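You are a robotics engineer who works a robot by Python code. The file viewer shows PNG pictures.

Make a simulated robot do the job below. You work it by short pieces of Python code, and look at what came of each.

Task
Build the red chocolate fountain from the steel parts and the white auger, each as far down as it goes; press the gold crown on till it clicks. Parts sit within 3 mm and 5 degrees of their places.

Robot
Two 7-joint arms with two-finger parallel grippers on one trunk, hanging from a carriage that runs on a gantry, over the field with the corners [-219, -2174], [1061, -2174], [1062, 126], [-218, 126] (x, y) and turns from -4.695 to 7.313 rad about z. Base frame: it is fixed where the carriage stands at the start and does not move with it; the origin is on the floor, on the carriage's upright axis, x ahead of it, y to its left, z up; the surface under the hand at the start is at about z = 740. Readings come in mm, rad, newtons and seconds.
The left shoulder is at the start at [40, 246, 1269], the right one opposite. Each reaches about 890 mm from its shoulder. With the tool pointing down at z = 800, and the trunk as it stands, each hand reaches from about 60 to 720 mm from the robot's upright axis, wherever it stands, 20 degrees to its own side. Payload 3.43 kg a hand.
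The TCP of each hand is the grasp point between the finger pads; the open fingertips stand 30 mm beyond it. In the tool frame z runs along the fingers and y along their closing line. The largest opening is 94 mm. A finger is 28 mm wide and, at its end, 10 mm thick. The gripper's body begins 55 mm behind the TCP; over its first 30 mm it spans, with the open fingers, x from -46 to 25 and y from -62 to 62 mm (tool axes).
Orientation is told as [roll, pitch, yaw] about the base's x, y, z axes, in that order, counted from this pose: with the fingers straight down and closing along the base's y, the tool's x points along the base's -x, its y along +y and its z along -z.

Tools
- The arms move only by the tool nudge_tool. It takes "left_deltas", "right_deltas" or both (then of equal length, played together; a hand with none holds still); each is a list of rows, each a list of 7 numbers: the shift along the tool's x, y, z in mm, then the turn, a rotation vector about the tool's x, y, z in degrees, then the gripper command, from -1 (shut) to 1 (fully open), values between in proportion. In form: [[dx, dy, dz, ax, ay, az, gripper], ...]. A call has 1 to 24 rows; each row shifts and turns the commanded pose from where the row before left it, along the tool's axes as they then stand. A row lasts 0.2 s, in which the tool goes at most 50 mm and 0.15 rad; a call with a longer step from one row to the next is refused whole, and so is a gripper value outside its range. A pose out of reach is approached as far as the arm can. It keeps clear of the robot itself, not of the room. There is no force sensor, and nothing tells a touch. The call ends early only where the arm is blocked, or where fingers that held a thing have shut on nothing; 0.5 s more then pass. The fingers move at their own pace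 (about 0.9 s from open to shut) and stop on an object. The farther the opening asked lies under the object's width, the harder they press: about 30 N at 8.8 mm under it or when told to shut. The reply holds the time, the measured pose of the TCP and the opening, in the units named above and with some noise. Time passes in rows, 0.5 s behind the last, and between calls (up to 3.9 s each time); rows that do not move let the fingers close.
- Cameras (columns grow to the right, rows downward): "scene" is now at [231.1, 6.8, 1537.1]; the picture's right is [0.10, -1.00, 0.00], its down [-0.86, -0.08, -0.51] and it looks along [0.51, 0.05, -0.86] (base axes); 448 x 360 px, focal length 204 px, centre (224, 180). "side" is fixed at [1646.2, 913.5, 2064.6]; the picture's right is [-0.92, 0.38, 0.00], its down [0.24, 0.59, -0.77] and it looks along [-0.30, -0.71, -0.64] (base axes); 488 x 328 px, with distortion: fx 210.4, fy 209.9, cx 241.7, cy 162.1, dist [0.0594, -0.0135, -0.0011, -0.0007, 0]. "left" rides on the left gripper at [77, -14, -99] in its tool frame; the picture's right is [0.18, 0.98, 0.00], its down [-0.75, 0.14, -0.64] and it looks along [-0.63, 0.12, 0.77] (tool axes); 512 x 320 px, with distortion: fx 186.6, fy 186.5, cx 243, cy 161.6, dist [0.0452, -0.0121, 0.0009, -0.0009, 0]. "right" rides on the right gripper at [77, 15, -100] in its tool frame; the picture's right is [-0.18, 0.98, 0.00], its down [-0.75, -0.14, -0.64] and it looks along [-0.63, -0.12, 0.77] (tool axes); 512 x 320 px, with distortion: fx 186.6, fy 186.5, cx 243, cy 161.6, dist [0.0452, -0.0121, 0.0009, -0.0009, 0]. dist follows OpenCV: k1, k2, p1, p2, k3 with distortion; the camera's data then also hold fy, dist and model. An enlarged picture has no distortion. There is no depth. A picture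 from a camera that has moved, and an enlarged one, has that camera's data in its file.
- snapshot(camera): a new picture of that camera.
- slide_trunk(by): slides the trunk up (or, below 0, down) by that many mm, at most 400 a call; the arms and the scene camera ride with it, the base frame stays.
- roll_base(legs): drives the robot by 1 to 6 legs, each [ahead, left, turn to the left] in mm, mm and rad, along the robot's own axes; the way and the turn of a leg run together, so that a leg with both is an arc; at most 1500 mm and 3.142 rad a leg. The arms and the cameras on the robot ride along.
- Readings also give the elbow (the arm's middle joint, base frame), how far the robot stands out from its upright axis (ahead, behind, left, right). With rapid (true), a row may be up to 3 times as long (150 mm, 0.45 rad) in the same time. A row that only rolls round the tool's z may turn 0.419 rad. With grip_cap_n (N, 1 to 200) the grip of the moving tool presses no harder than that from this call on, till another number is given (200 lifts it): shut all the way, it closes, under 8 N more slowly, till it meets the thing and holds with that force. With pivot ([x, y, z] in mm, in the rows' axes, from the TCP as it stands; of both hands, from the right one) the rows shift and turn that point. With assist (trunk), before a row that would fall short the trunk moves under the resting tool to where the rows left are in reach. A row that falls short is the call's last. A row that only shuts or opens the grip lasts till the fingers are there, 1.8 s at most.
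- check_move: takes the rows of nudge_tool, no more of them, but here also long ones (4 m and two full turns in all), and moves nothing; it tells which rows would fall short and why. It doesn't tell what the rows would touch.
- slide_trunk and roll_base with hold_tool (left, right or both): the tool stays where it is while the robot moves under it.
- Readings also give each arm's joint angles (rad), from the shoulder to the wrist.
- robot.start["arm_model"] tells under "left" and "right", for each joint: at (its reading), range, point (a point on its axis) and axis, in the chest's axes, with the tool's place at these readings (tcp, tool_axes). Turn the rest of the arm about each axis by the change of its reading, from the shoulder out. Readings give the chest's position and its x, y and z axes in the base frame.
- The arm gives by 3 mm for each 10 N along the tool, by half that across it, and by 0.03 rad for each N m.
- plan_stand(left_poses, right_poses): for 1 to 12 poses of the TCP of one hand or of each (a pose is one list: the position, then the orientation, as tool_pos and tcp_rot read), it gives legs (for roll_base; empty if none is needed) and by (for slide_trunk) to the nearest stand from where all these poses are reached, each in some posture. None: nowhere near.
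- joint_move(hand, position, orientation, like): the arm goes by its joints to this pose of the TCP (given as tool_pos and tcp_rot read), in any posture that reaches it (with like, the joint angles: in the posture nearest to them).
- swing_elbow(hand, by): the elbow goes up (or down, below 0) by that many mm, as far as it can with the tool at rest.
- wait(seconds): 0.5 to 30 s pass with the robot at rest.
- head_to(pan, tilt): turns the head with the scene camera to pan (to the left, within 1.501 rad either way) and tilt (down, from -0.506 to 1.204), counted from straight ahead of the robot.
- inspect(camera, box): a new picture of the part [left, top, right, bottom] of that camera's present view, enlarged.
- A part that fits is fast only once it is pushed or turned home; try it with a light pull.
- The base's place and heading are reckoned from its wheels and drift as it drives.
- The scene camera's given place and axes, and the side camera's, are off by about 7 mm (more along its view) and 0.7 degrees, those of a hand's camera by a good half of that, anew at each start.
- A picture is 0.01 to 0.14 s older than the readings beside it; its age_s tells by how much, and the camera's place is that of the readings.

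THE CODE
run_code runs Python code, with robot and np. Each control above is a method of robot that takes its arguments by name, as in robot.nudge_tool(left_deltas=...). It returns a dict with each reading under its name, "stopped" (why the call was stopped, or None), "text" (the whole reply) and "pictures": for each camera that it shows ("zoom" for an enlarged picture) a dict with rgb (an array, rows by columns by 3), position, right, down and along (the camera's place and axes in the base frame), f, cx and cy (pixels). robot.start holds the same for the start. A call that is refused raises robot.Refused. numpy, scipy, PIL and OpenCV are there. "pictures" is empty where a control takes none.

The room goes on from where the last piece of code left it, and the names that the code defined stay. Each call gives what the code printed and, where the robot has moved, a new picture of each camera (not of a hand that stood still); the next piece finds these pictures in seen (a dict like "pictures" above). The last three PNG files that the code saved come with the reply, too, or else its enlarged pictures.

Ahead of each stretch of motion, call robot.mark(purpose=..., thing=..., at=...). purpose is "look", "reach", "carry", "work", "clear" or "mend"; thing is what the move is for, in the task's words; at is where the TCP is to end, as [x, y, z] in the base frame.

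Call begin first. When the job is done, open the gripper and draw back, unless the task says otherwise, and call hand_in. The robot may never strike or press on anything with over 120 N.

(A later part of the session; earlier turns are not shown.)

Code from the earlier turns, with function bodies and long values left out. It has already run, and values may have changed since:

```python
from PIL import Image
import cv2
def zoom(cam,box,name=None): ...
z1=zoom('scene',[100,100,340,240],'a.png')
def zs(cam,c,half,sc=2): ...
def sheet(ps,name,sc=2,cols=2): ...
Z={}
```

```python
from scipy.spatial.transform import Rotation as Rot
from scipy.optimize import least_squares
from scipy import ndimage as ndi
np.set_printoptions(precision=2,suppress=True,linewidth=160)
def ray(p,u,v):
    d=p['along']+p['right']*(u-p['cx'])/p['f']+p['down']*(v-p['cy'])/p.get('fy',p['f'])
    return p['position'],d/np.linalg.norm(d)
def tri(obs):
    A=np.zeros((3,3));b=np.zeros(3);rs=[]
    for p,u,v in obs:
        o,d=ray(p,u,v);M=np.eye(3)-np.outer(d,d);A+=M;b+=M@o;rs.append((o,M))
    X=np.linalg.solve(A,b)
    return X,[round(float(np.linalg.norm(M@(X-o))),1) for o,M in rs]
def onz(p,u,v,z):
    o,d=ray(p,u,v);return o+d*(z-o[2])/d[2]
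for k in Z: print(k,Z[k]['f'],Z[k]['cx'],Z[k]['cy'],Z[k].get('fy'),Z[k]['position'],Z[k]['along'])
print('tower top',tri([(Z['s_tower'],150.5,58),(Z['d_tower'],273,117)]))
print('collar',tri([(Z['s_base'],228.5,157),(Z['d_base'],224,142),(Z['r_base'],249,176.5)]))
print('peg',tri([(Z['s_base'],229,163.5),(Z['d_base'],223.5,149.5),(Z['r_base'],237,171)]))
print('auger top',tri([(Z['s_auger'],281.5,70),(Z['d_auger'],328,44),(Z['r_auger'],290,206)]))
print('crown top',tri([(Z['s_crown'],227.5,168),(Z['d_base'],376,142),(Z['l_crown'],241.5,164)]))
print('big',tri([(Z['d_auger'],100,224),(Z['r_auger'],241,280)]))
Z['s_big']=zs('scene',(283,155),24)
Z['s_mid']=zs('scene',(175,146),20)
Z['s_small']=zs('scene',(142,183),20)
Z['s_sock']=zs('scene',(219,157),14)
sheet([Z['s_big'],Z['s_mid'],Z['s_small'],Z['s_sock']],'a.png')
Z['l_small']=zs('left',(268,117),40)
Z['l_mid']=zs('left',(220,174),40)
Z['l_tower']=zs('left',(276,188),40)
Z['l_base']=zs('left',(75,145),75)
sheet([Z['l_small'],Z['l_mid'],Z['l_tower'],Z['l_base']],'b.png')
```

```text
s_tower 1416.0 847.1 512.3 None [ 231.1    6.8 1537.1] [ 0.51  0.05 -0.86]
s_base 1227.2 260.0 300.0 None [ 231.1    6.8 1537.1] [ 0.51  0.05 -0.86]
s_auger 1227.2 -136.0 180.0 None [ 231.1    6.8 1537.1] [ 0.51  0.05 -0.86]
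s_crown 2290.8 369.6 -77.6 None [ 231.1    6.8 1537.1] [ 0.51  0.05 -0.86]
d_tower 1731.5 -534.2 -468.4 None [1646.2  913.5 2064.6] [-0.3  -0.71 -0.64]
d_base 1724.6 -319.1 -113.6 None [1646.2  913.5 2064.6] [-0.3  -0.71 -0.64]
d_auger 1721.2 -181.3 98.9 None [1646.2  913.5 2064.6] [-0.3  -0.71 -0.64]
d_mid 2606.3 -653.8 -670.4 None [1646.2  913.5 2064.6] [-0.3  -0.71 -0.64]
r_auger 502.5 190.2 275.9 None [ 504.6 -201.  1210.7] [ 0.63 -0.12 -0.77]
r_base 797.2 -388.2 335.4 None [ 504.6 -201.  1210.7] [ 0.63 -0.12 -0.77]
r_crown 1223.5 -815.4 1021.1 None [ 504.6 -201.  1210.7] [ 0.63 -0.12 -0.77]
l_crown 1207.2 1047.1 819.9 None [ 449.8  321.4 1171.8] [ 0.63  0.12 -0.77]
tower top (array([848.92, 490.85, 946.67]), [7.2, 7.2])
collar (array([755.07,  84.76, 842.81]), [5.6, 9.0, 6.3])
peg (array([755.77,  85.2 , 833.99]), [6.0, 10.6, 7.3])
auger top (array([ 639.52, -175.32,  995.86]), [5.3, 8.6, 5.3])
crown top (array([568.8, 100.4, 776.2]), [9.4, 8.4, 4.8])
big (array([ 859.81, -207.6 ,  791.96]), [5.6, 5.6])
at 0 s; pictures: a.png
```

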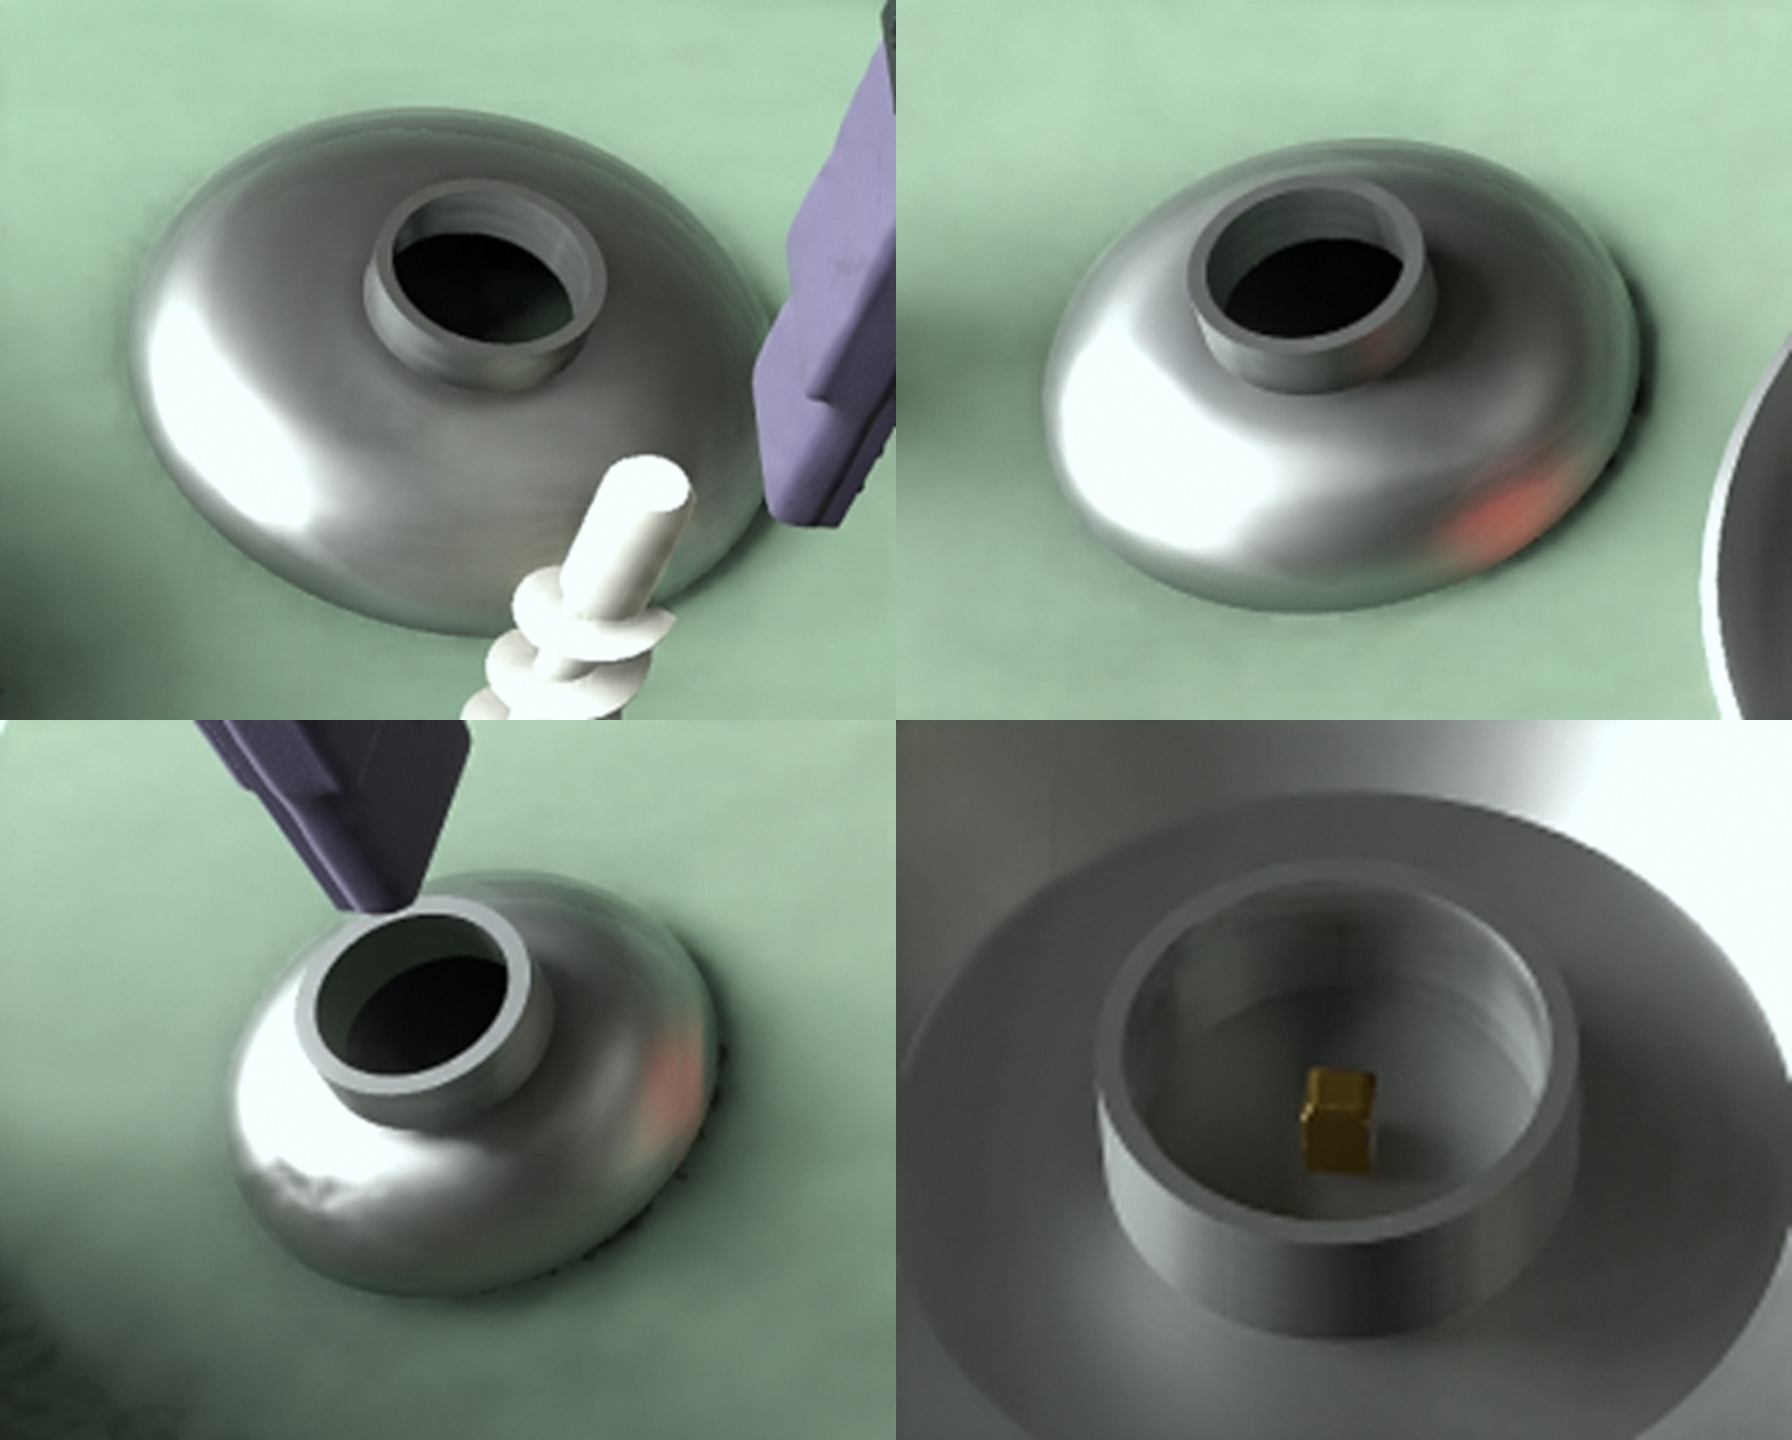

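View /workdir/runs/start0/b.png

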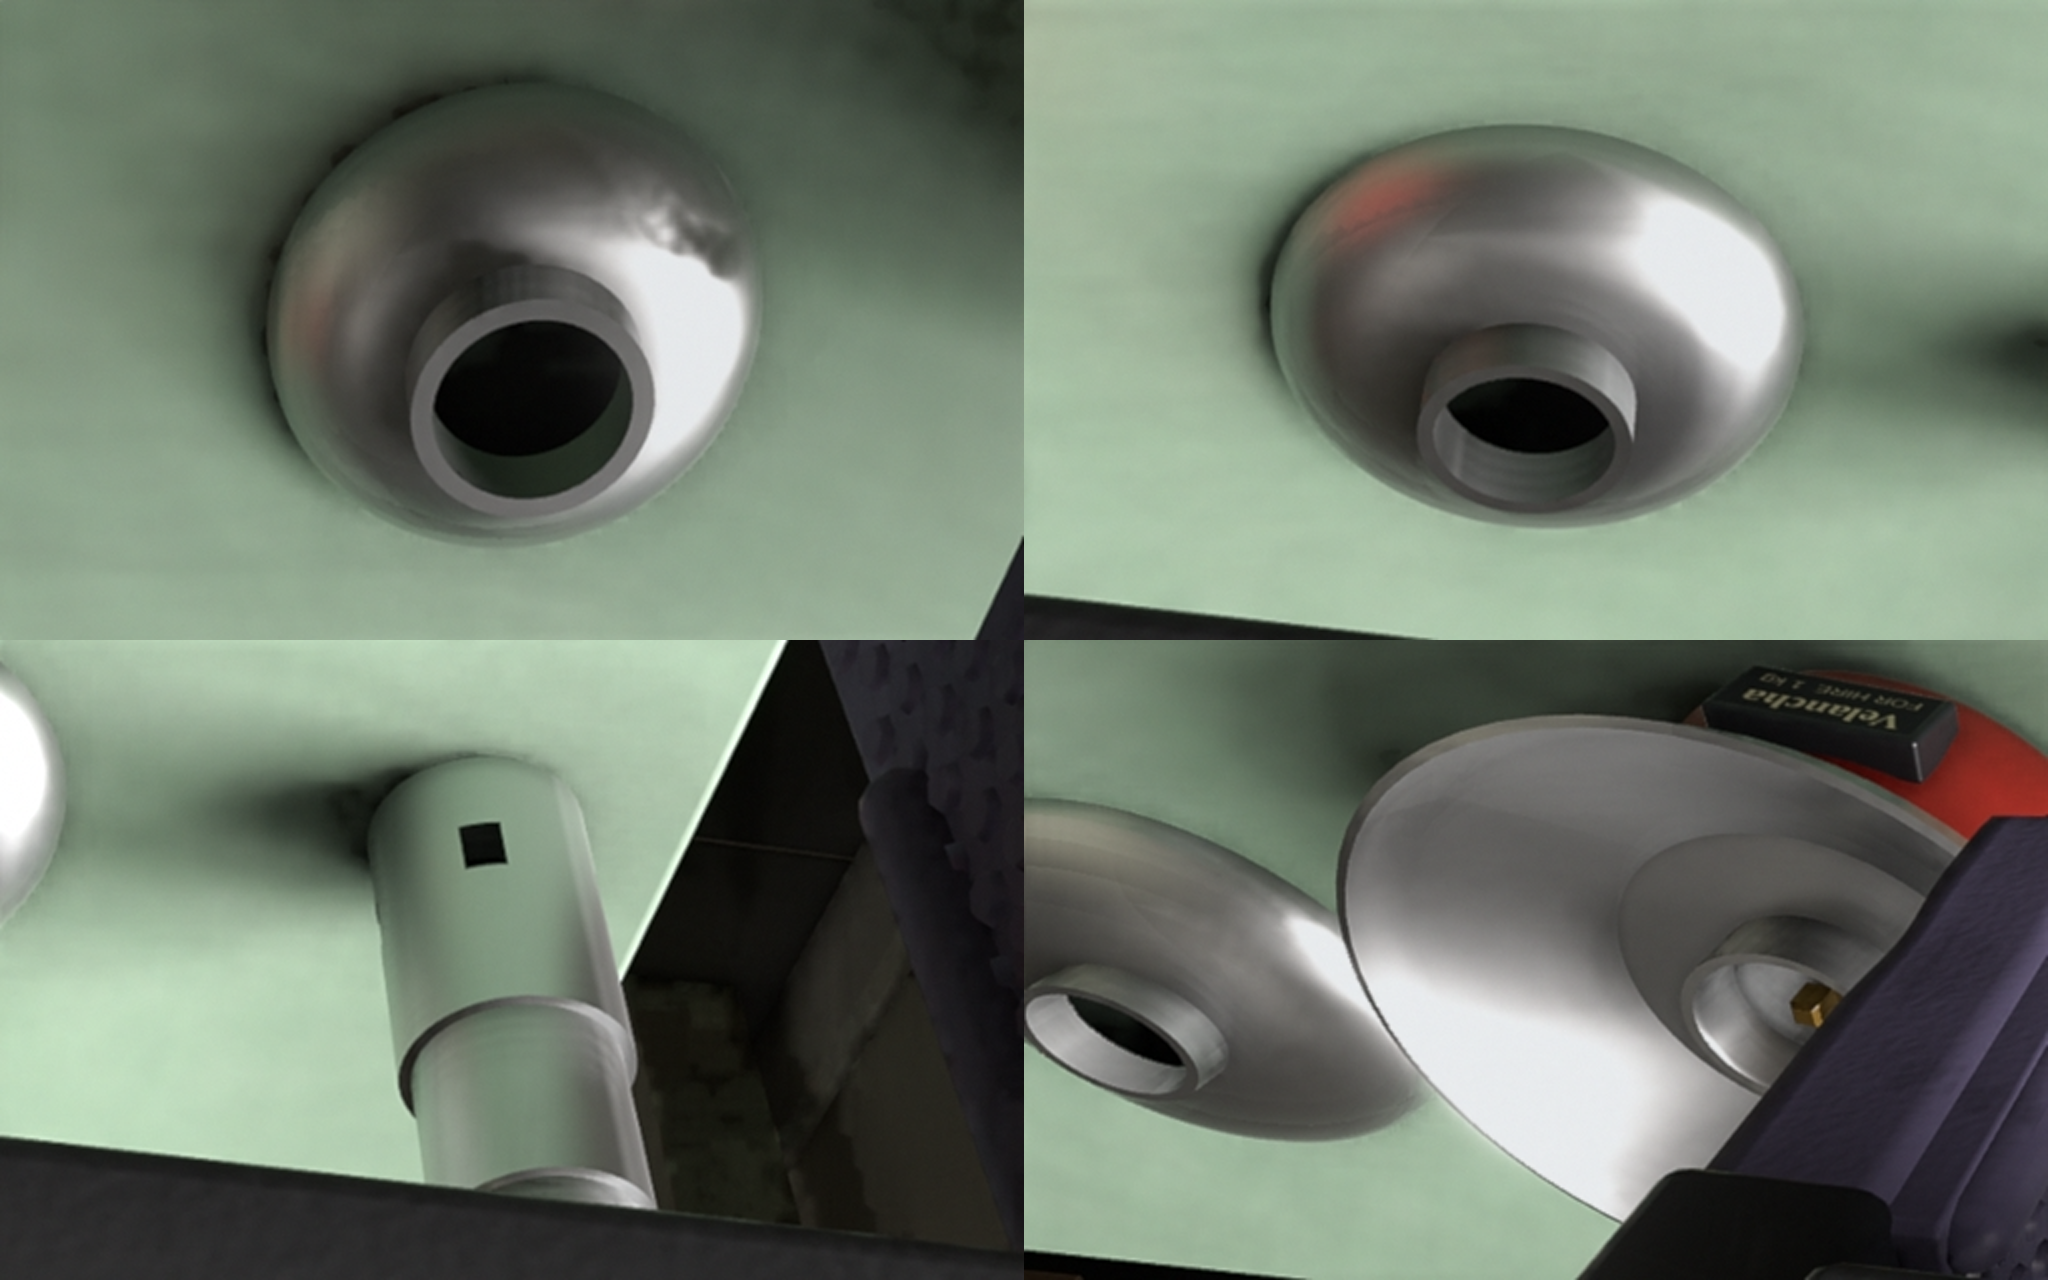

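```python
def proj(p,X):
    d=np.atleast_2d(X)-p['position'];z=d@p['along']
    return np.c_[p['cx']+p['f']*(d@p['right'])/z,p['cy']+p.get('fy',p['f'])*(d@p['down'])/z]
def backz(p,uv,z):
    uv=np.atleast_2d(uv)
    d=p['along']+np.outer((uv[:,0]-p['cx'])/p['f'],p['right'])+np.outer((uv[:,1]-p['cy'])/p.get('fy',p['f']),p['down'])
    return p['position']+d*((z-p['position'][2])/d[:,2])[:,None]
def fitc(P):
    A=np.c_[2*P[:,0],2*P[:,1],np.ones(len(P))];s=np.linalg.lstsq(A,(P[:,:2]**2).sum(1),rcond=None)[0]
    return s[0],s[1],np.sqrt(s[2]+s[0]**2+s[1]**2)
def circ(c,r,th): return np.c_[c[0]+r*np.cos(th),c[1]+r*np.sin(th),np.full(len(th),c[2])]
def snap(p,uv,n,rad=2.5,sig=0.7):
    im=ndi.gaussian_filter(p['rgb'].astype(float),(sig,sig,0))
    s=np.arange(-rad-0.5,rad+0.51,0.1)
    P=uv[:,None,:]+s[None,:,None]*n[:,None,:]-0.5
    v=np.stack([ndi.map_coordinates(im[...,c],[P[...,1],P[...,0]],order=3,mode='nearest') for c in range(3)],-1)
    g=np.linalg.norm(v[:,10:]-v[:,:-10],axis=-1);ss=s[5:-5]
    i=g.argmax(1);H,W=im.shape[:2]
    ok=(i>0)&(i<len(ss)-1)&(g.max(1)>4)&(uv[:,0]>3)&(uv[:,0]<W-3)&(uv[:,1]>3)&(uv[:,1]<H-3)
    return uv+ss[i][:,None]*n,ok
def refine(p,pts,z,full=True,rad=2.0,N=60):
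    pts=np.array(pts,float);P=backz(p,pts,z);x,y,r=fitc(P)
    for it in range(2):
        if full: th=np.linspace(0,2*np.pi,N,endpoint=False)
        else:
            a=np.unwrap(np.arctan2(P[:,1]-y,P[:,0]-x));th=np.linspace(a[0],a[-1],max(10,int(N*abs(a[-1]-a[0])/6.28)))
        uv=proj(p,circ((x,y,z),r,th));t=proj(p,circ((x,y,z),r,th+1e-3))-uv;t/=np.linalg.norm(t,axis=1)[:,None];n=np.c_[t[:,1],-t[:,0]]
        q,ok=snap(p,uv,n,rad if it==0 else rad*0.6);q=q[ok]
        if len(q)<6: return pts
        Q=backz(p,q,z);px=np.linalg.norm(Q.mean(0)-p['position'])/p['f']
        f=lambda s:(np.hypot(Q[:,0]-s[0],Q[:,1]-s[1])-s[2])/px
        s=least_squares(f,[x,y,r],loss='cauchy',f_scale=0.4).x;x,y,r=s
        q=q[abs(f(s))<0.9]
    return q
OBS=[]
CAM={k:{'s':'scene','d':'side','l':'left','r':'right'}[k[0]] for k in Z}
z0={'T.top':945,'T.s3':900,'T.s2':860,'T.s1':820,'T.bot':740,'B.co':842,'B.ci':842,'B.fl':820,'B.rim':860,
'G.o':790,'G.i':790,'G.bot':740,'M.o':785,'M.i':785,'M.bot':740,'S.o':780,'S.i':780,'S.bot':740,'C.o':775,'C.i':775,'C.h':762,'C.bot':740,'A.top':995,'H.top':752}
def add(key,name,pts,cell=0,full=True,rad=2.0,sc=2):
    p=Z[key];H,W=p['rgb'].shape[:2]
    pts=(np.array(pts,float)-[(cell%2)*W*sc,(cell//2)*H*sc])/sc
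    q=refine(p,pts,z0[name],full,rad) if rad>0 else pts
    OBS[:]=[o for o in OBS if not(o[0]==key and o[1]==name)]
    OBS.append((key,name,q))
add('s_tower','T.top',[(239,126),(258,90),(312,72),(352,85),(363,106),(340,145),(288,161),(252,151)])
add('s_tower','T.s3',[(290,240),(305,263),(345,274),(395,258),(425,225),(428,205)],0,False)
add('s_tower','T.s2',[(338,345),(360,371),(400,378),(450,361),(483,327),(488,305)],0,False)
add('s_tower','T.s1',[(384,440),(405,468),(450,478),(505,459),(540,425),(546,398)],0,False)
add('s_tower','T.bot',[(480,608),(530,623),(580,612),(612,585),(622,555)],0,False)
add('s_base','B.co',[(1263,314),(1353,241),(1444,314),(1353,386)],1)
add('s_base','B.rim',[(1020,310),(1120,122),(1360,44),(1600,118),(1684,300),(1600,480),(1350,576),(1110,500)],1)
add('s_base','B.fl',[(1184,355),(1355,215),(1526,350),(1355,492)],1)
add('s_sock','B.co',[(1097,1060),(1340,858),(1579,1050),(1335,1242)],3)
add('s_sock','B.ci',[(1124,1055),(1340,877),(1551,1045),(1335,1220)],3)
add('s_big','G.o',[(371,255),(475,179),(606,280),(500,357)],0)
add('s_big','G.i',[(390,255),(475,193),(588,280),(500,343)],0)
add('s_big','G.bot',[(130,340),(170,480),(290,590),(480,637)],0,False)
add('s_mid','M.o',[(1188,275),(1320,175),(1425,255),(1295,353)],1)
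add('s_mid','M.i',[(1206,275),(1320,189),(1406,255),(1295,339)],1)
add('s_mid','M.bot',[(1042,400),(1120,555),(1310,613),(1540,545),(1640,370)],1,False)
add('s_small','S.o',[(295,1015),(440,896),(531,975),(390,1093)],2)
add('s_small','S.i',[(316,1012),(440,913),(510,978),(390,1075)],2)
add('s_small','S.bot',[(226,1110),(290,1250),(440,1297),(630,1222),(718,1050)],2,False)
add('s_crown','C.o',[(1198,1055),(1352,914),(1506,1055),(1352,1195)],3)
add('s_crown','C.i',[(1216,1055),(1352,931),(1489,1055),(1352,1179)],3)
add('s_crown','C.bot',[(1262,1190),(1300,1225),(1355,1237),(1420,1222),(1462,1182)],3,False)
add('s_big','A.top',[(607,478),(648,454),(692,488),(655,511)],0)
add('s_auger','H.top',[(256,1250),(290,1175),(360,1150),(470,1200),(497,1270),(460,1342),(390,1361),(300,1330)],2)
add('d_tower','T.top',[(494,218),(535,189),(600,248),(560,280),(585,212),(510,257)],0)
add('d_tower','T.s3',[(452,280),(470,322),(525,350),(562,342),(574,320)],0,False)
add('d_tower','T.s2',[(413,345),(440,395),(495,419),(535,410),(549,385)],0,False)
add('d_tower','T.s1',[(373,405),(400,460),(460,488),(505,480),(522,450)],0,False)
add('d_tower','T.bot',[(324,505),(350,560),(410,589),(455,580)],0,False)
add('d_tower','S.o',[(627,137),(665,105),(739,168),(700,198)],0)
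add('d_tower','S.i',[(636,138),(668,113),(730,165),(698,190)],0)
add('d_mid','M.o',[(1355,910),(1430,850),(1538,950),(1468,1008)],3)
add('d_mid','M.i',[(1368,912),(1430,862),(1525,948),(1468,996)],3)
add('d_mid','M.bot',[(1200,880),(1183,960),(1270,1130),(1490,1219),(1620,1160),(1657,1050)],3,False)
add('d_auger','G.o',[(146,1100),(195,1067),(254,1106),(204,1139)],2)
add('d_auger','G.i',[(154,1100),(195,1073),(246,1106),(204,1133)],2)
add('d_auger','H.top',[(499,1070),(550,1027),(630,1046),(655,1088),(590,1129),(525,1110)],2)
add('d_base','B.rim',[(1182,235),(1240,125),(1380,92),(1590,162),(1691,325),(1640,430),(1490,467),(1280,395)],1)
add('d_base','B.co',[(1358,275),(1415,232),(1493,293),(1435,339)],1)
add('d_base','B.fl',[(1287,298),(1395,219),(1553,340),(1450,420)],1)
add('d_base','C.o',[(1680,255),(1712,243),(1760,258),(1784,298),(1745,326),(1700,313)],1,False)
add('r_base','B.co',[(1384,408),(1450,300),(1590,243),(1660,303),(1590,412),(1460,463)],1)
add('r_base','B.ci',[(1399,402),(1460,305),(1585,257),(1644,310),(1580,407),(1465,452)],1)
add('r_base','B.fl',[(1224,400),(1350,195),(1590,91),(1734,205),(1620,400),(1370,510)],1)
add('r_auger','G.o',[(433,562),(485,519),(533,555),(480,598)],0)
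add('r_auger','G.i',[(441,561),(485,526),(526,556),(480,592)],0)
add('r_auger','G.bot',[(337,515),(380,430),(480,393),(600,440),(622,505)],0,False)
add('r_auger','H.top',[(404,130),(440,48),(500,25),(570,58),(591,120),(560,193),(470,220),(420,185)],0)
add('r_auger','A.top',[(554,414),(580,390),(607,410),(580,434)],0)
add('r_crown','C.o',[(465,645),(355,790),(309,950),(340,1035),(430,1068),(600,990),(730,820),(759,700)],2,False)
add('r_crown','C.bot',[(400,648),(290,740),(225,890),(250,970),(310,1000)],2,False)
add('l_crown','C.o',[(1300,880),(1340,785),(1425,756),(1600,830),(1714,1050),(1680,1145),(1590,1179),(1410,1100)],3)
add('l_crown','C.i',[(1323,890),(1360,805),(1430,782),(1590,845),(1692,1050),(1660,1130),(1585,1158),(1420,1083)],3)
add('l_crown','C.bot',[(1530,772),(1580,768),(1690,828),(1765,980),(1745,1055)],3,False)
add('l_small','S.o',[(411,415),(540,298),(655,400),(525,517)],0)
add('l_small','S.i',[(433,415),(540,319),(633,402),(525,498)],0)
add('l_small','S.bot',[(290,430),(268,330),(340,165),(530,83),(700,150),(763,290)],0,False)
add('l_mid','M.o',[(1417,435),(1520,363),(1632,440),(1530,515)],1)
add('l_mid','M.i',[(1433,435),(1520,377),(1616,442),(1530,504)],1)
add('l_mid','M.bot',[(1271,310),(1340,185),(1520,124),(1720,190),(1804,330)],1,False)
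add('l_tower','T.bot',[(369,845),(400,785),(480,755),(550,775),(580,810)],2,False)
add('l_tower','T.s1',[(399,1085),(430,1025),(520,995),(600,1012),(637,1065)],2,False)
add('l_base','B.co',[(1755,1088),(1700,1048),(1680,1000),(1700,962),(1745,952),(1820,975)],3,False)
add('l_base','B.fl',[(1700,1068),(1640,995),(1619,930),(1660,855),(1760,833),(1900,878)],3,False)
add('l_base','G.o',[(1024,1008),(1075,979),(1160,1012),(1198,1070),(1150,1100),(1060,1068)],3)
def overlay(keys,name,extra=None,sc=2):
    ps=[]
    for k in keys:
        im=cv2.resize(Z[k]['rgb'],None,fx=sc,fy=sc,interpolation=cv2.INTER_CUBIC)
        for kk,n,q in OBS:
            if kk==k:
                for u in q: cv2.circle(im,(int(u[0]*sc),int(u[1]*sc)),1,(255,0,0),-1)
        ps.append({'rgb':im})
    sheet(ps,name,1)
# bundle
def corr(p,e):
    Rm=np.c_[p['right'],p['down'],p['along']]
    U,_,Vt=np.linalg.svd(Rm);Rm=U@Vt
    R2=Rm@Rot.from_rotvec(np.radians(e[3:6])).as_matrix()
    q=dict(p);q.update(position=p['position']+Rm@e[:3],right=R2[:,0],down=R2[:,1],along=R2[:,2]);return q
def cres(p,q,c,r):
    Q=backz(p,q,c[2]);th=np.arctan2(Q[:,1]-c[1],Q[:,0]-c[0])
    uv=proj(p,circ(c,r,th));t=proj(p,circ(c,r,th+1e-3))-uv;t/=np.linalg.norm(t,axis=1)[:,None]
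    return (q-uv)[:,0]*t[:,1]-(q-uv)[:,1]*t[:,0]
def zkey(n):
    if n.endswith('.bot'): return 'z.table'
    if n.endswith('.i'): return 'z.'+n[:-1]+'o'
    if n=='B.ci': return 'z.B.co'
    return 'z.'+n
PAR={}
SHOT={}
def bundle(verbose=True):
    pri={}
    for k,n,q in OBS:
        o=n.split('.')[0];cam=CAM[k]
        if 'r.'+n not in PAR or 'xy.'+o not in PAR:
            x,y,r=fitc(backz(Z[k],q,z0[n]));PAR.setdefault('xy.'+o,np.array([x,y]));PAR.setdefault('r.'+n,np.array([r]));PAR.setdefault(zkey(n),np.array([float(z0[n])]))
        PAR.setdefault('cam.'+cam,np.zeros(6))
        pri['cam.'+cam]=np.array([4,4,6,.45,.45,.45])*(0.55 if cam in('left','right') else 1)
        sk='shot.'+SHOT.get(k,cam+'0');PAR.setdefault(sk,np.zeros(6));pri[sk]=np.array([.5,.5,.5,.06,.06,.06])*(0.01 if cam=='side' else 1)
    keys=list(PAR);idx=np.cumsum([0]+[len(PAR[k]) for k in keys])
    def un(x): return {k:x[idx[i]:idx[i+1]] for i,k in enumerate(keys)}
    def f(x,parts=False):
        P=un(x);R=[];C={}
        for k,n,q in OBS:
            if k not in C: C[k]=corr(Z[k],P['cam.'+CAM[k]]+P['shot.'+SHOT.get(k,CAM[k]+'0')])
            r=cres(C[k],q,np.r_[P['xy.'+n.split('.')[0]],P[zkey(n)]],P['r.'+n][0])
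            R.append(r if parts else r/0.7*np.sqrt(6/max(len(q),6)))
        if parts: return R
        for k in pri: R.append(P[k]/pri[k])
        R.append((P['z.table']-740)/4)
        for g in EXTRA: R.append(np.atleast_1d(g(P)))
        return np.concatenate(R)
    s=least_squares(f,np.concatenate([PAR[k] for k in keys]),x_scale='jac')
    PAR.update(un(s.x));sd=un(np.sqrt(np.diag(np.linalg.pinv(s.jac.T@s.jac))))
    if verbose:
        print('big residuals',[(k,n,len(q),round(float(np.sqrt((r**2).mean())),2)) for (k,n,q),r in zip(OBS,f(s.x,True)) if np.sqrt((r**2).mean())>0.7])
        for k in sorted(keys):
            if not k.startswith('shot'): print(k,PAR[k],'+-',sd[k])
EXTRA=[]
bundle()
```

```text
big residuals [('d_mid', 'M.bot', 22, 0.87), ('l_tower', 'T.bot', 19, 0.72), ('l_base', 'G.o', 23, 1.88)]
cam.left [-1.45 -0.01  1.36  0.06 -0.03 -0.  ] +- [1.62 1.49 1.9  0.09 0.1  0.11]
cam.right [ 0.37 -0.65 -4.43  0.45  0.01 -0.17] +- [1.7  1.54 1.97 0.1  0.13 0.11]
cam.scene [-2.14  0.42  4.23  0.23 -0.49 -0.01] +- [1.81 1.65 2.3  0.09 0.1  0.12]
cam.side [-2.76  1.26 -0.97 -0.14 -0.35 -0.24] +- [3.14 2.36 4.57 0.06 0.1  0.1 ]
r.A.top [6.16] +- [0.13]
r.B.ci [28.49] +- [0.11]
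r.B.co [32.04] +- [0.11]
r.B.fl [62.08] +- [0.2]
r.B.rim [116.23] +- [0.37]
r.C.bot [22.48] +- [0.13]
r.C.i [25.02] +- [0.1]
r.C.o [28.11] +- [0.09]
r.G.bot [84.38] +- [0.42]
r.G.i [24.46] +- [0.16]
r.G.o [28.74] +- [0.15]
r.H.top [41.26] +- [0.2]
r.M.bot [66.17] +- [0.22]
r.M.i [21.4] +- [0.11]
r.M.o [25.44] +- [0.12]
r.S.bot [48.03] +- [0.19]
r.S.i [18.36] +- [0.09]
r.S.o [22.42] +- [0.1]
r.T.bot [26.57] +- [0.18]
r.T.s1 [27.02] +- [0.2]
r.T.s2 [24.03] +- [0.27]
r.T.s3 [21.05] +- [0.24]
r.T.top [18.14] +- [0.17]
xy.A [ 646.48 -174.93] +- [1.99 1.64]
xy.B [760.1   89.57] +- [1.79 1.54]
xy.C [575.3  100.99] +- [1.71 1.5 ]
xy.G [ 867.67 -209.48] +- [2.11 1.83]
xy.H [ 646.51 -174.94] +- [1.89 1.72]
xy.M [871.71 326.05] +- [1.9  1.76]
xy.S [650.99 421.32] +- [1.78 1.76]
xy.T [854.31 494.9 ] +- [1.94 1.98]
z.A.top [988.74] +- [2.11]
z.B.co [838.85] +- [1.94]
z.B.fl [816.77] +- [1.98]
z.B.rim [850.62] +- [1.95]
z.C.o [772.8] +- [2.03]
z.G.o [781.65] +- [2.08]
z.H.top [751.62] +- [2.18]
z.M.o [778.28] +- [2.03]
z.S.o [775.58] +- [2.04]
z.T.s1 [818.25] +- [1.98]
z.T.s2 [862.56] +- [1.93]
z.T.s3 [904.75] +- [1.87]
z.T.top [947.59] +- [1.79]
z.table [740.47] +- [2.08]
at 0 s; pictures: none, as the robot has not moved
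```

```python
Z['s_pl']=zoom('scene',[0,120,200,280]);Z['s_pr']=zoom('scene',[248,120,448,280])
Z['d_pr']=zoom('side',[230,30,440,230]);Z['d_pl']=zoom('side',[300,150,488,328])
for k in Z: CAM.setdefault(k,{'s':'scene','d':'side','l':'left','r':'right'}[k[0]])
sheet([Z['s_pl'],Z['s_pr']],'a.png');sheet([Z['d_pr'],Z['d_pl']],'b.png')
```

```text
at 0 s; pictures: a.png, b.png
```

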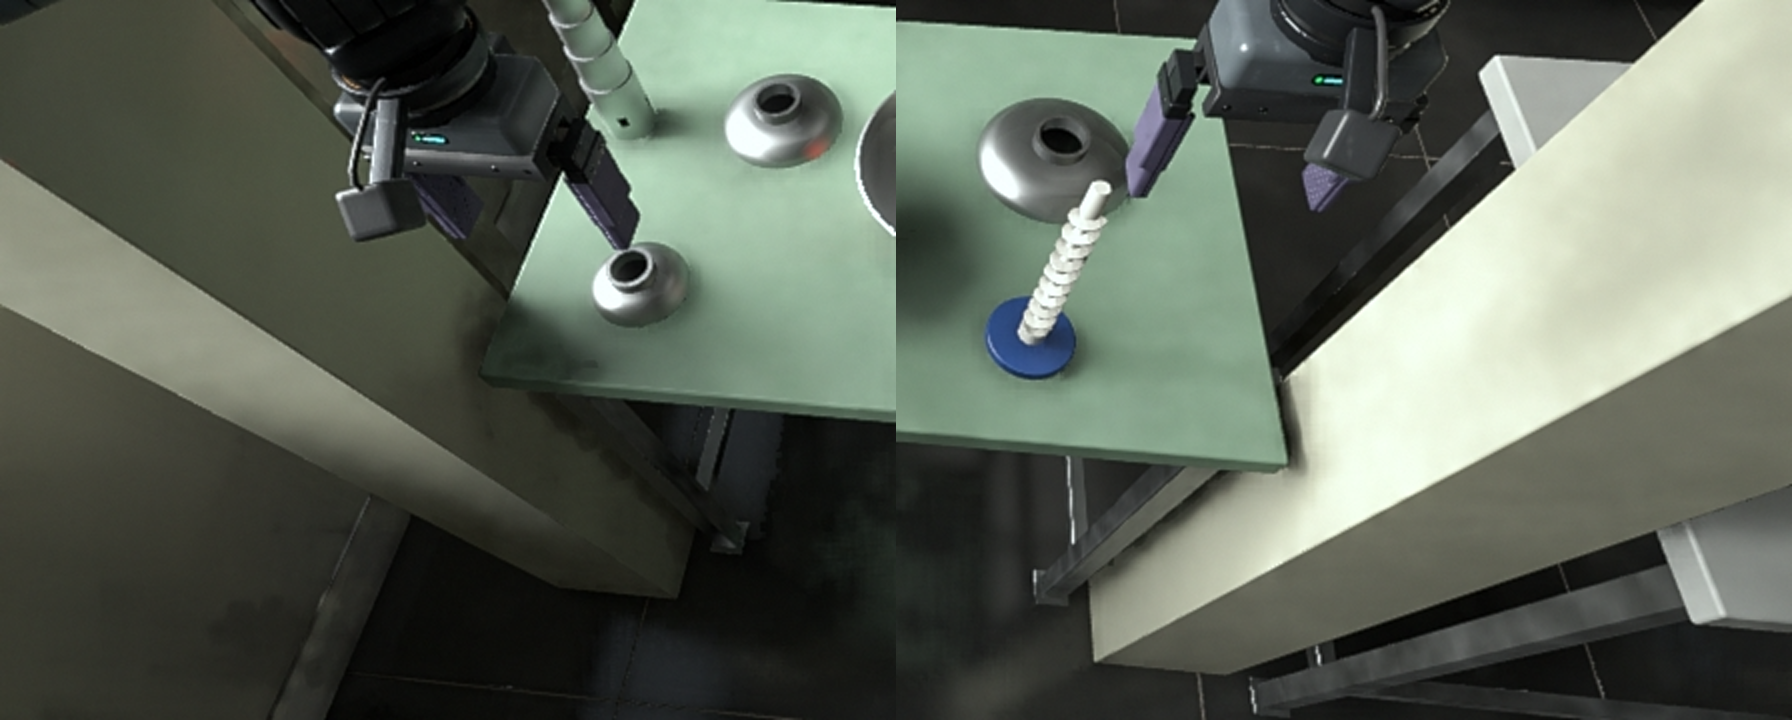

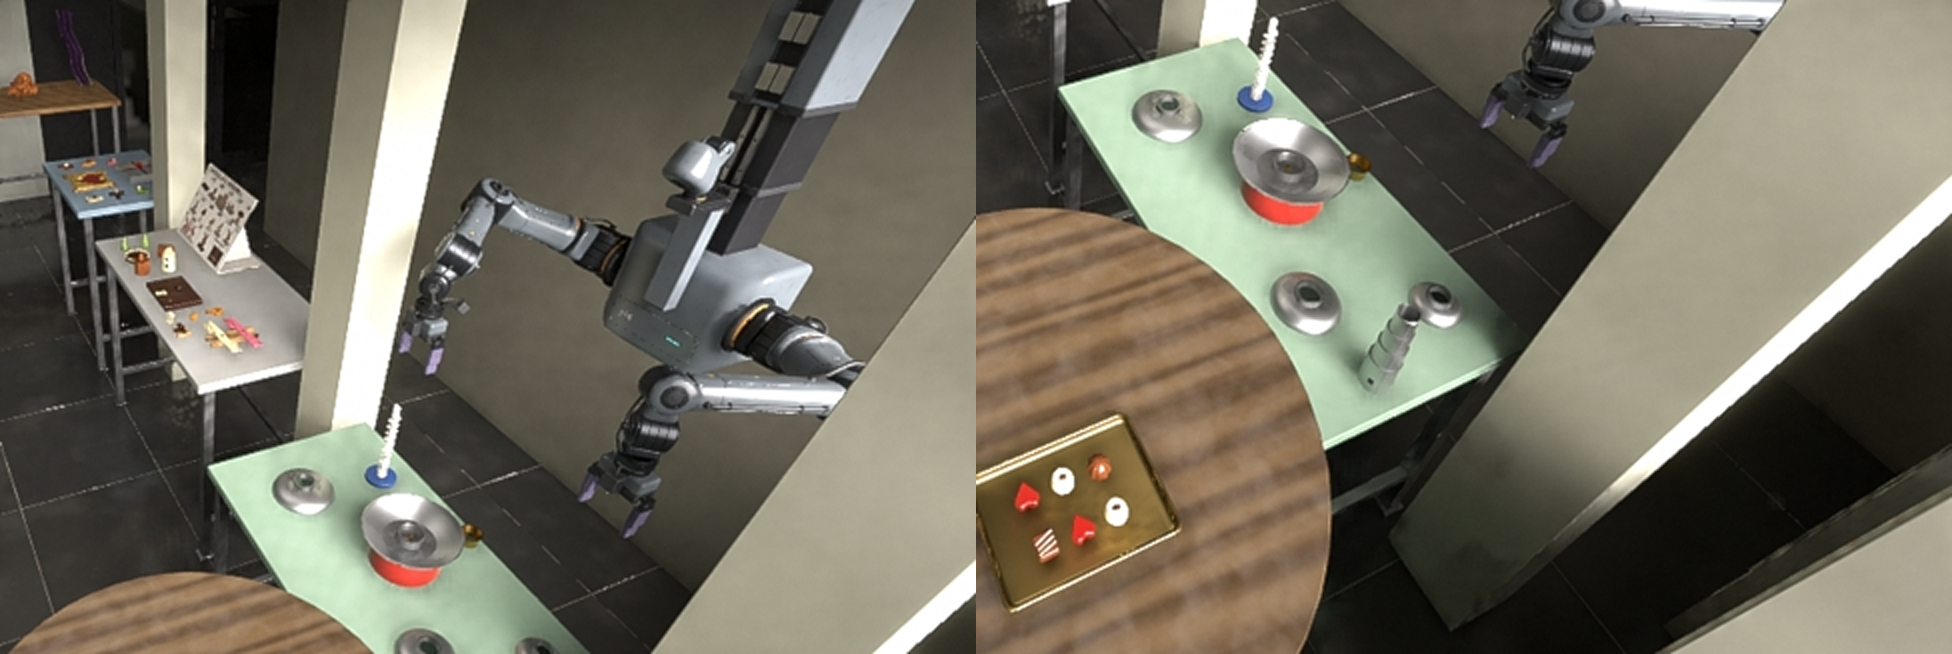

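```python
def CP(k): return corr(Z[k],PAR['cam.'+CAM[k]]+PAR.get('shot.'+SHOT.get(k,CAM[k]+'0'),np.zeros(6)))
print('left pillar',backz(CP('s_pl'),np.array([(678,598),(555,587),(696,527)])/2,0))
print('right pillar',backz(CP('s_pr'),(np.array([(1094,662),(1228,674),(1088,575)])-[896,0])/2,0))
print('left pillar side',backz(CP('d_pl'),(np.array([(1390,540),(1452,630)])-[976,0])/2,0))
print('table',backz(CP('s_pl'),np.array([(480,376)])/2,740),backz(CP('s_pr'),(np.array([(1287,464),(1200,38)])-[896,0])/2,740))
ps=corr(robot.start['pictures']['scene'],PAR['cam.scene'])
print('tray corner',tri([(ps,149,30),(CP('d_pl'),(1122-976)/2,412/2)]),tri([(ps,121,28),(CP('d_pl'),(1182-976)/2,530/2)]))
for z in (1000,1050,1100): print(z,backz(ps,np.array([(150,65),(110,58),(200,53)]),z))
AM=robot.start['arm_model']
def fk(h,q,chest):
    m=AM[h];R=np.eye(3);t=np.zeros(3);pts=[];axs=[]
    for i in range(7):
        a=np.array(m['axis'][i]);a=a/np.linalg.norm(a);p=np.array(m['point'][i])
        pts.append(R@p+t);axs.append(R@a)
        th=q[i]-m['at'][i];K=np.array([[0,-a[2],a[1]],[a[2],0,-a[0]],[-a[1],a[0],0]]);Ri=np.eye(3)+np.sin(th)*K+(1-np.cos(th))*K@K
        t=t+R@(p-Ri@p);R=R@Ri
    return R@np.array(m['tcp'])+t+chest,R@np.array(m['tool_axes']).T,np.array(pts)+chest,np.array(axs)
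R0=np.diag([-1.,1,-1])
def Rrpy(r): return Rot.from_euler('xyz',r).as_matrix()@R0
def rpy(R): return Rot.from_matrix(R@R0).as_euler('xyz')
def Ryt(yaw,tilt): return Rot.from_euler('z',yaw,degrees=True).as_matrix()@Rot.from_euler('y',-tilt,degrees=True).as_matrix()@R0
print(Ryt(0,50))
for h in('left','right'):
    print(fk(h,np.zeros(7),np.zeros(3)))
help(robot.check_move);help(robot.nudge_tool)
```

```text
left pillar [[479.89 572.15   0.  ]
 [476.93 775.87   0.  ]
 [594.26 574.19   0.  ]]
right pillar [[ 483.48 -429.98    0.  ]
 [ 486.49 -633.38    0.  ]
 [ 614.99 -429.43    0.  ]]
left pillar side [[635.19 585.2    0.  ]
 [631.48 774.1    0.  ]]
table [[539.24 544.34 740.  ]] [[ 545.09 -400.22  740.  ]
 [1067.08 -390.01  740.  ]]
tray corner (array([1364.23,  503.2 , 1039.26]), [2.3, 2.3]) (array([1364.11,  650.93, 1041.83]), [1.0, 1.0])
1000 [[1126.98  443.87 1000.  ]
 [1167.26  650.41 1000.  ]
 [1247.38  231.25 1000.  ]]
1050 [[1043.12  403.1  1050.  ]
 [1079.63  590.28 1050.  ]
 [1152.23  210.42 1050.  ]]
1100 [[ 959.27  362.34 1100.  ]
 [ 991.99  530.15 1100.  ]
 [1057.09  189.59 1100.  ]]
[[-0.64  0.    0.77]
 [ 0.    1.    0.  ]
 [-0.77  0.   -0.64]]
(array([  40.08,  246.29, -890.07]), array([[-1.,  0., -0.],
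       [ 0.,  1.,  0.],
       [ 0.,  0., -1.]]), array([[  40.  ,  173.2 ,    0.  ],
       [  40.  ,  246.2 ,    0.  ],
       [  40.01,  246.24, -101.65],
       [  71.31,  246.29, -338.85],
       [  40.08,  246.3 , -621.93],
       [  40.09,  246.28, -700.07],
       [  40.08,  246.28, -755.07]]), array([[ 0., -1.,  0.],
       [ 1.,  0., -0.],
       [ 0., -0.,  1.],
       [ 0., -1.,  0.],
       [ 1.,  0., -0.],
       [-0., -1., -0.],
       [ 0., -0.,  1.]]))
(array([  40.02, -246.36, -890.07]), array([[-1., -0., -0.],
       [-0.,  1., -0.],
       [ 0., -0., -1.]]), array([[  40.  , -173.2 ,    0.  ],
       [  40.  , -246.2 ,    0.  ],
       [  40.06, -246.18, -101.6 ],
       [  71.28, -246.12, -338.77],
       [  40.05, -246.25, -621.86],
       [  40.06, -246.24, -700.07],
       [  40.04, -246.28, -755.07]]), array([[ 0., -1.,  0.],
       [-1.,  0., -0.],
       [ 0., -0., -1.],
       [-0., -1.,  0.],
       [-1.,  0., -0.],
       [ 0., -1.,  0.],
       [-0., -0., -1.]]))
Help on function call in module __main__:

call(**given)

Help on function call in module __main__:

call(**given)
at 0 s; pictures: none, as the robot has not moved
```

```python
def look(key,cam,X,halfmm,shot=None,base=None):
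    p=(base or LAST)[cam]
    q=corr(p,PAR['cam.'+cam]);d=np.array(X,float)-q['position'];z=d@q['along'];x=d@q['right']/z;y=d@q['down']/z
    if 'dist' in p:
        k1,k2,p1,p2,_=p['dist'];r2=x*x+y*y;s=1+k1*r2+k2*r2*r2;x,y=x*s+2*p1*x*y+p2*(r2+2*x*x),y*s+p1*(r2+2*y*y)+2*p2*x*y
    u=p['cx']+p['f']*x;v=p['cy']+p['f']*y;H,W=p['rgb'].shape[:2]
    hh=min(halfmm/z*p['f'],H/2);hw=hh*W/H
    u=np.clip(u,hw,W-hw);v=np.clip(v,hh,H-hh)
    Z[key]=zoom(cam,[int(round(b)) for b in(u-hw,v-hh,u+hw,v+hh)]);CAM[key]=cam
    if shot: SHOT[key]=cam+shot if cam!='side' else 'side0'
    return Z[key]
LAST=dict(robot.start['pictures'])
look('s_rh','scene',(560,-205,1150),85);look('d_rh','side',(560,-205,1160),110);look('d_lh','side',(510,337,1120),110)
look('d_ab','side',(646.5,-175,775),35)
sheet([Z['s_rh'],Z['d_ab']],'a.png');sheet([Z['d_rh'],Z['d_lh']],'b.png')
```

```text
at 0 s; pictures: a.png, b.png
```

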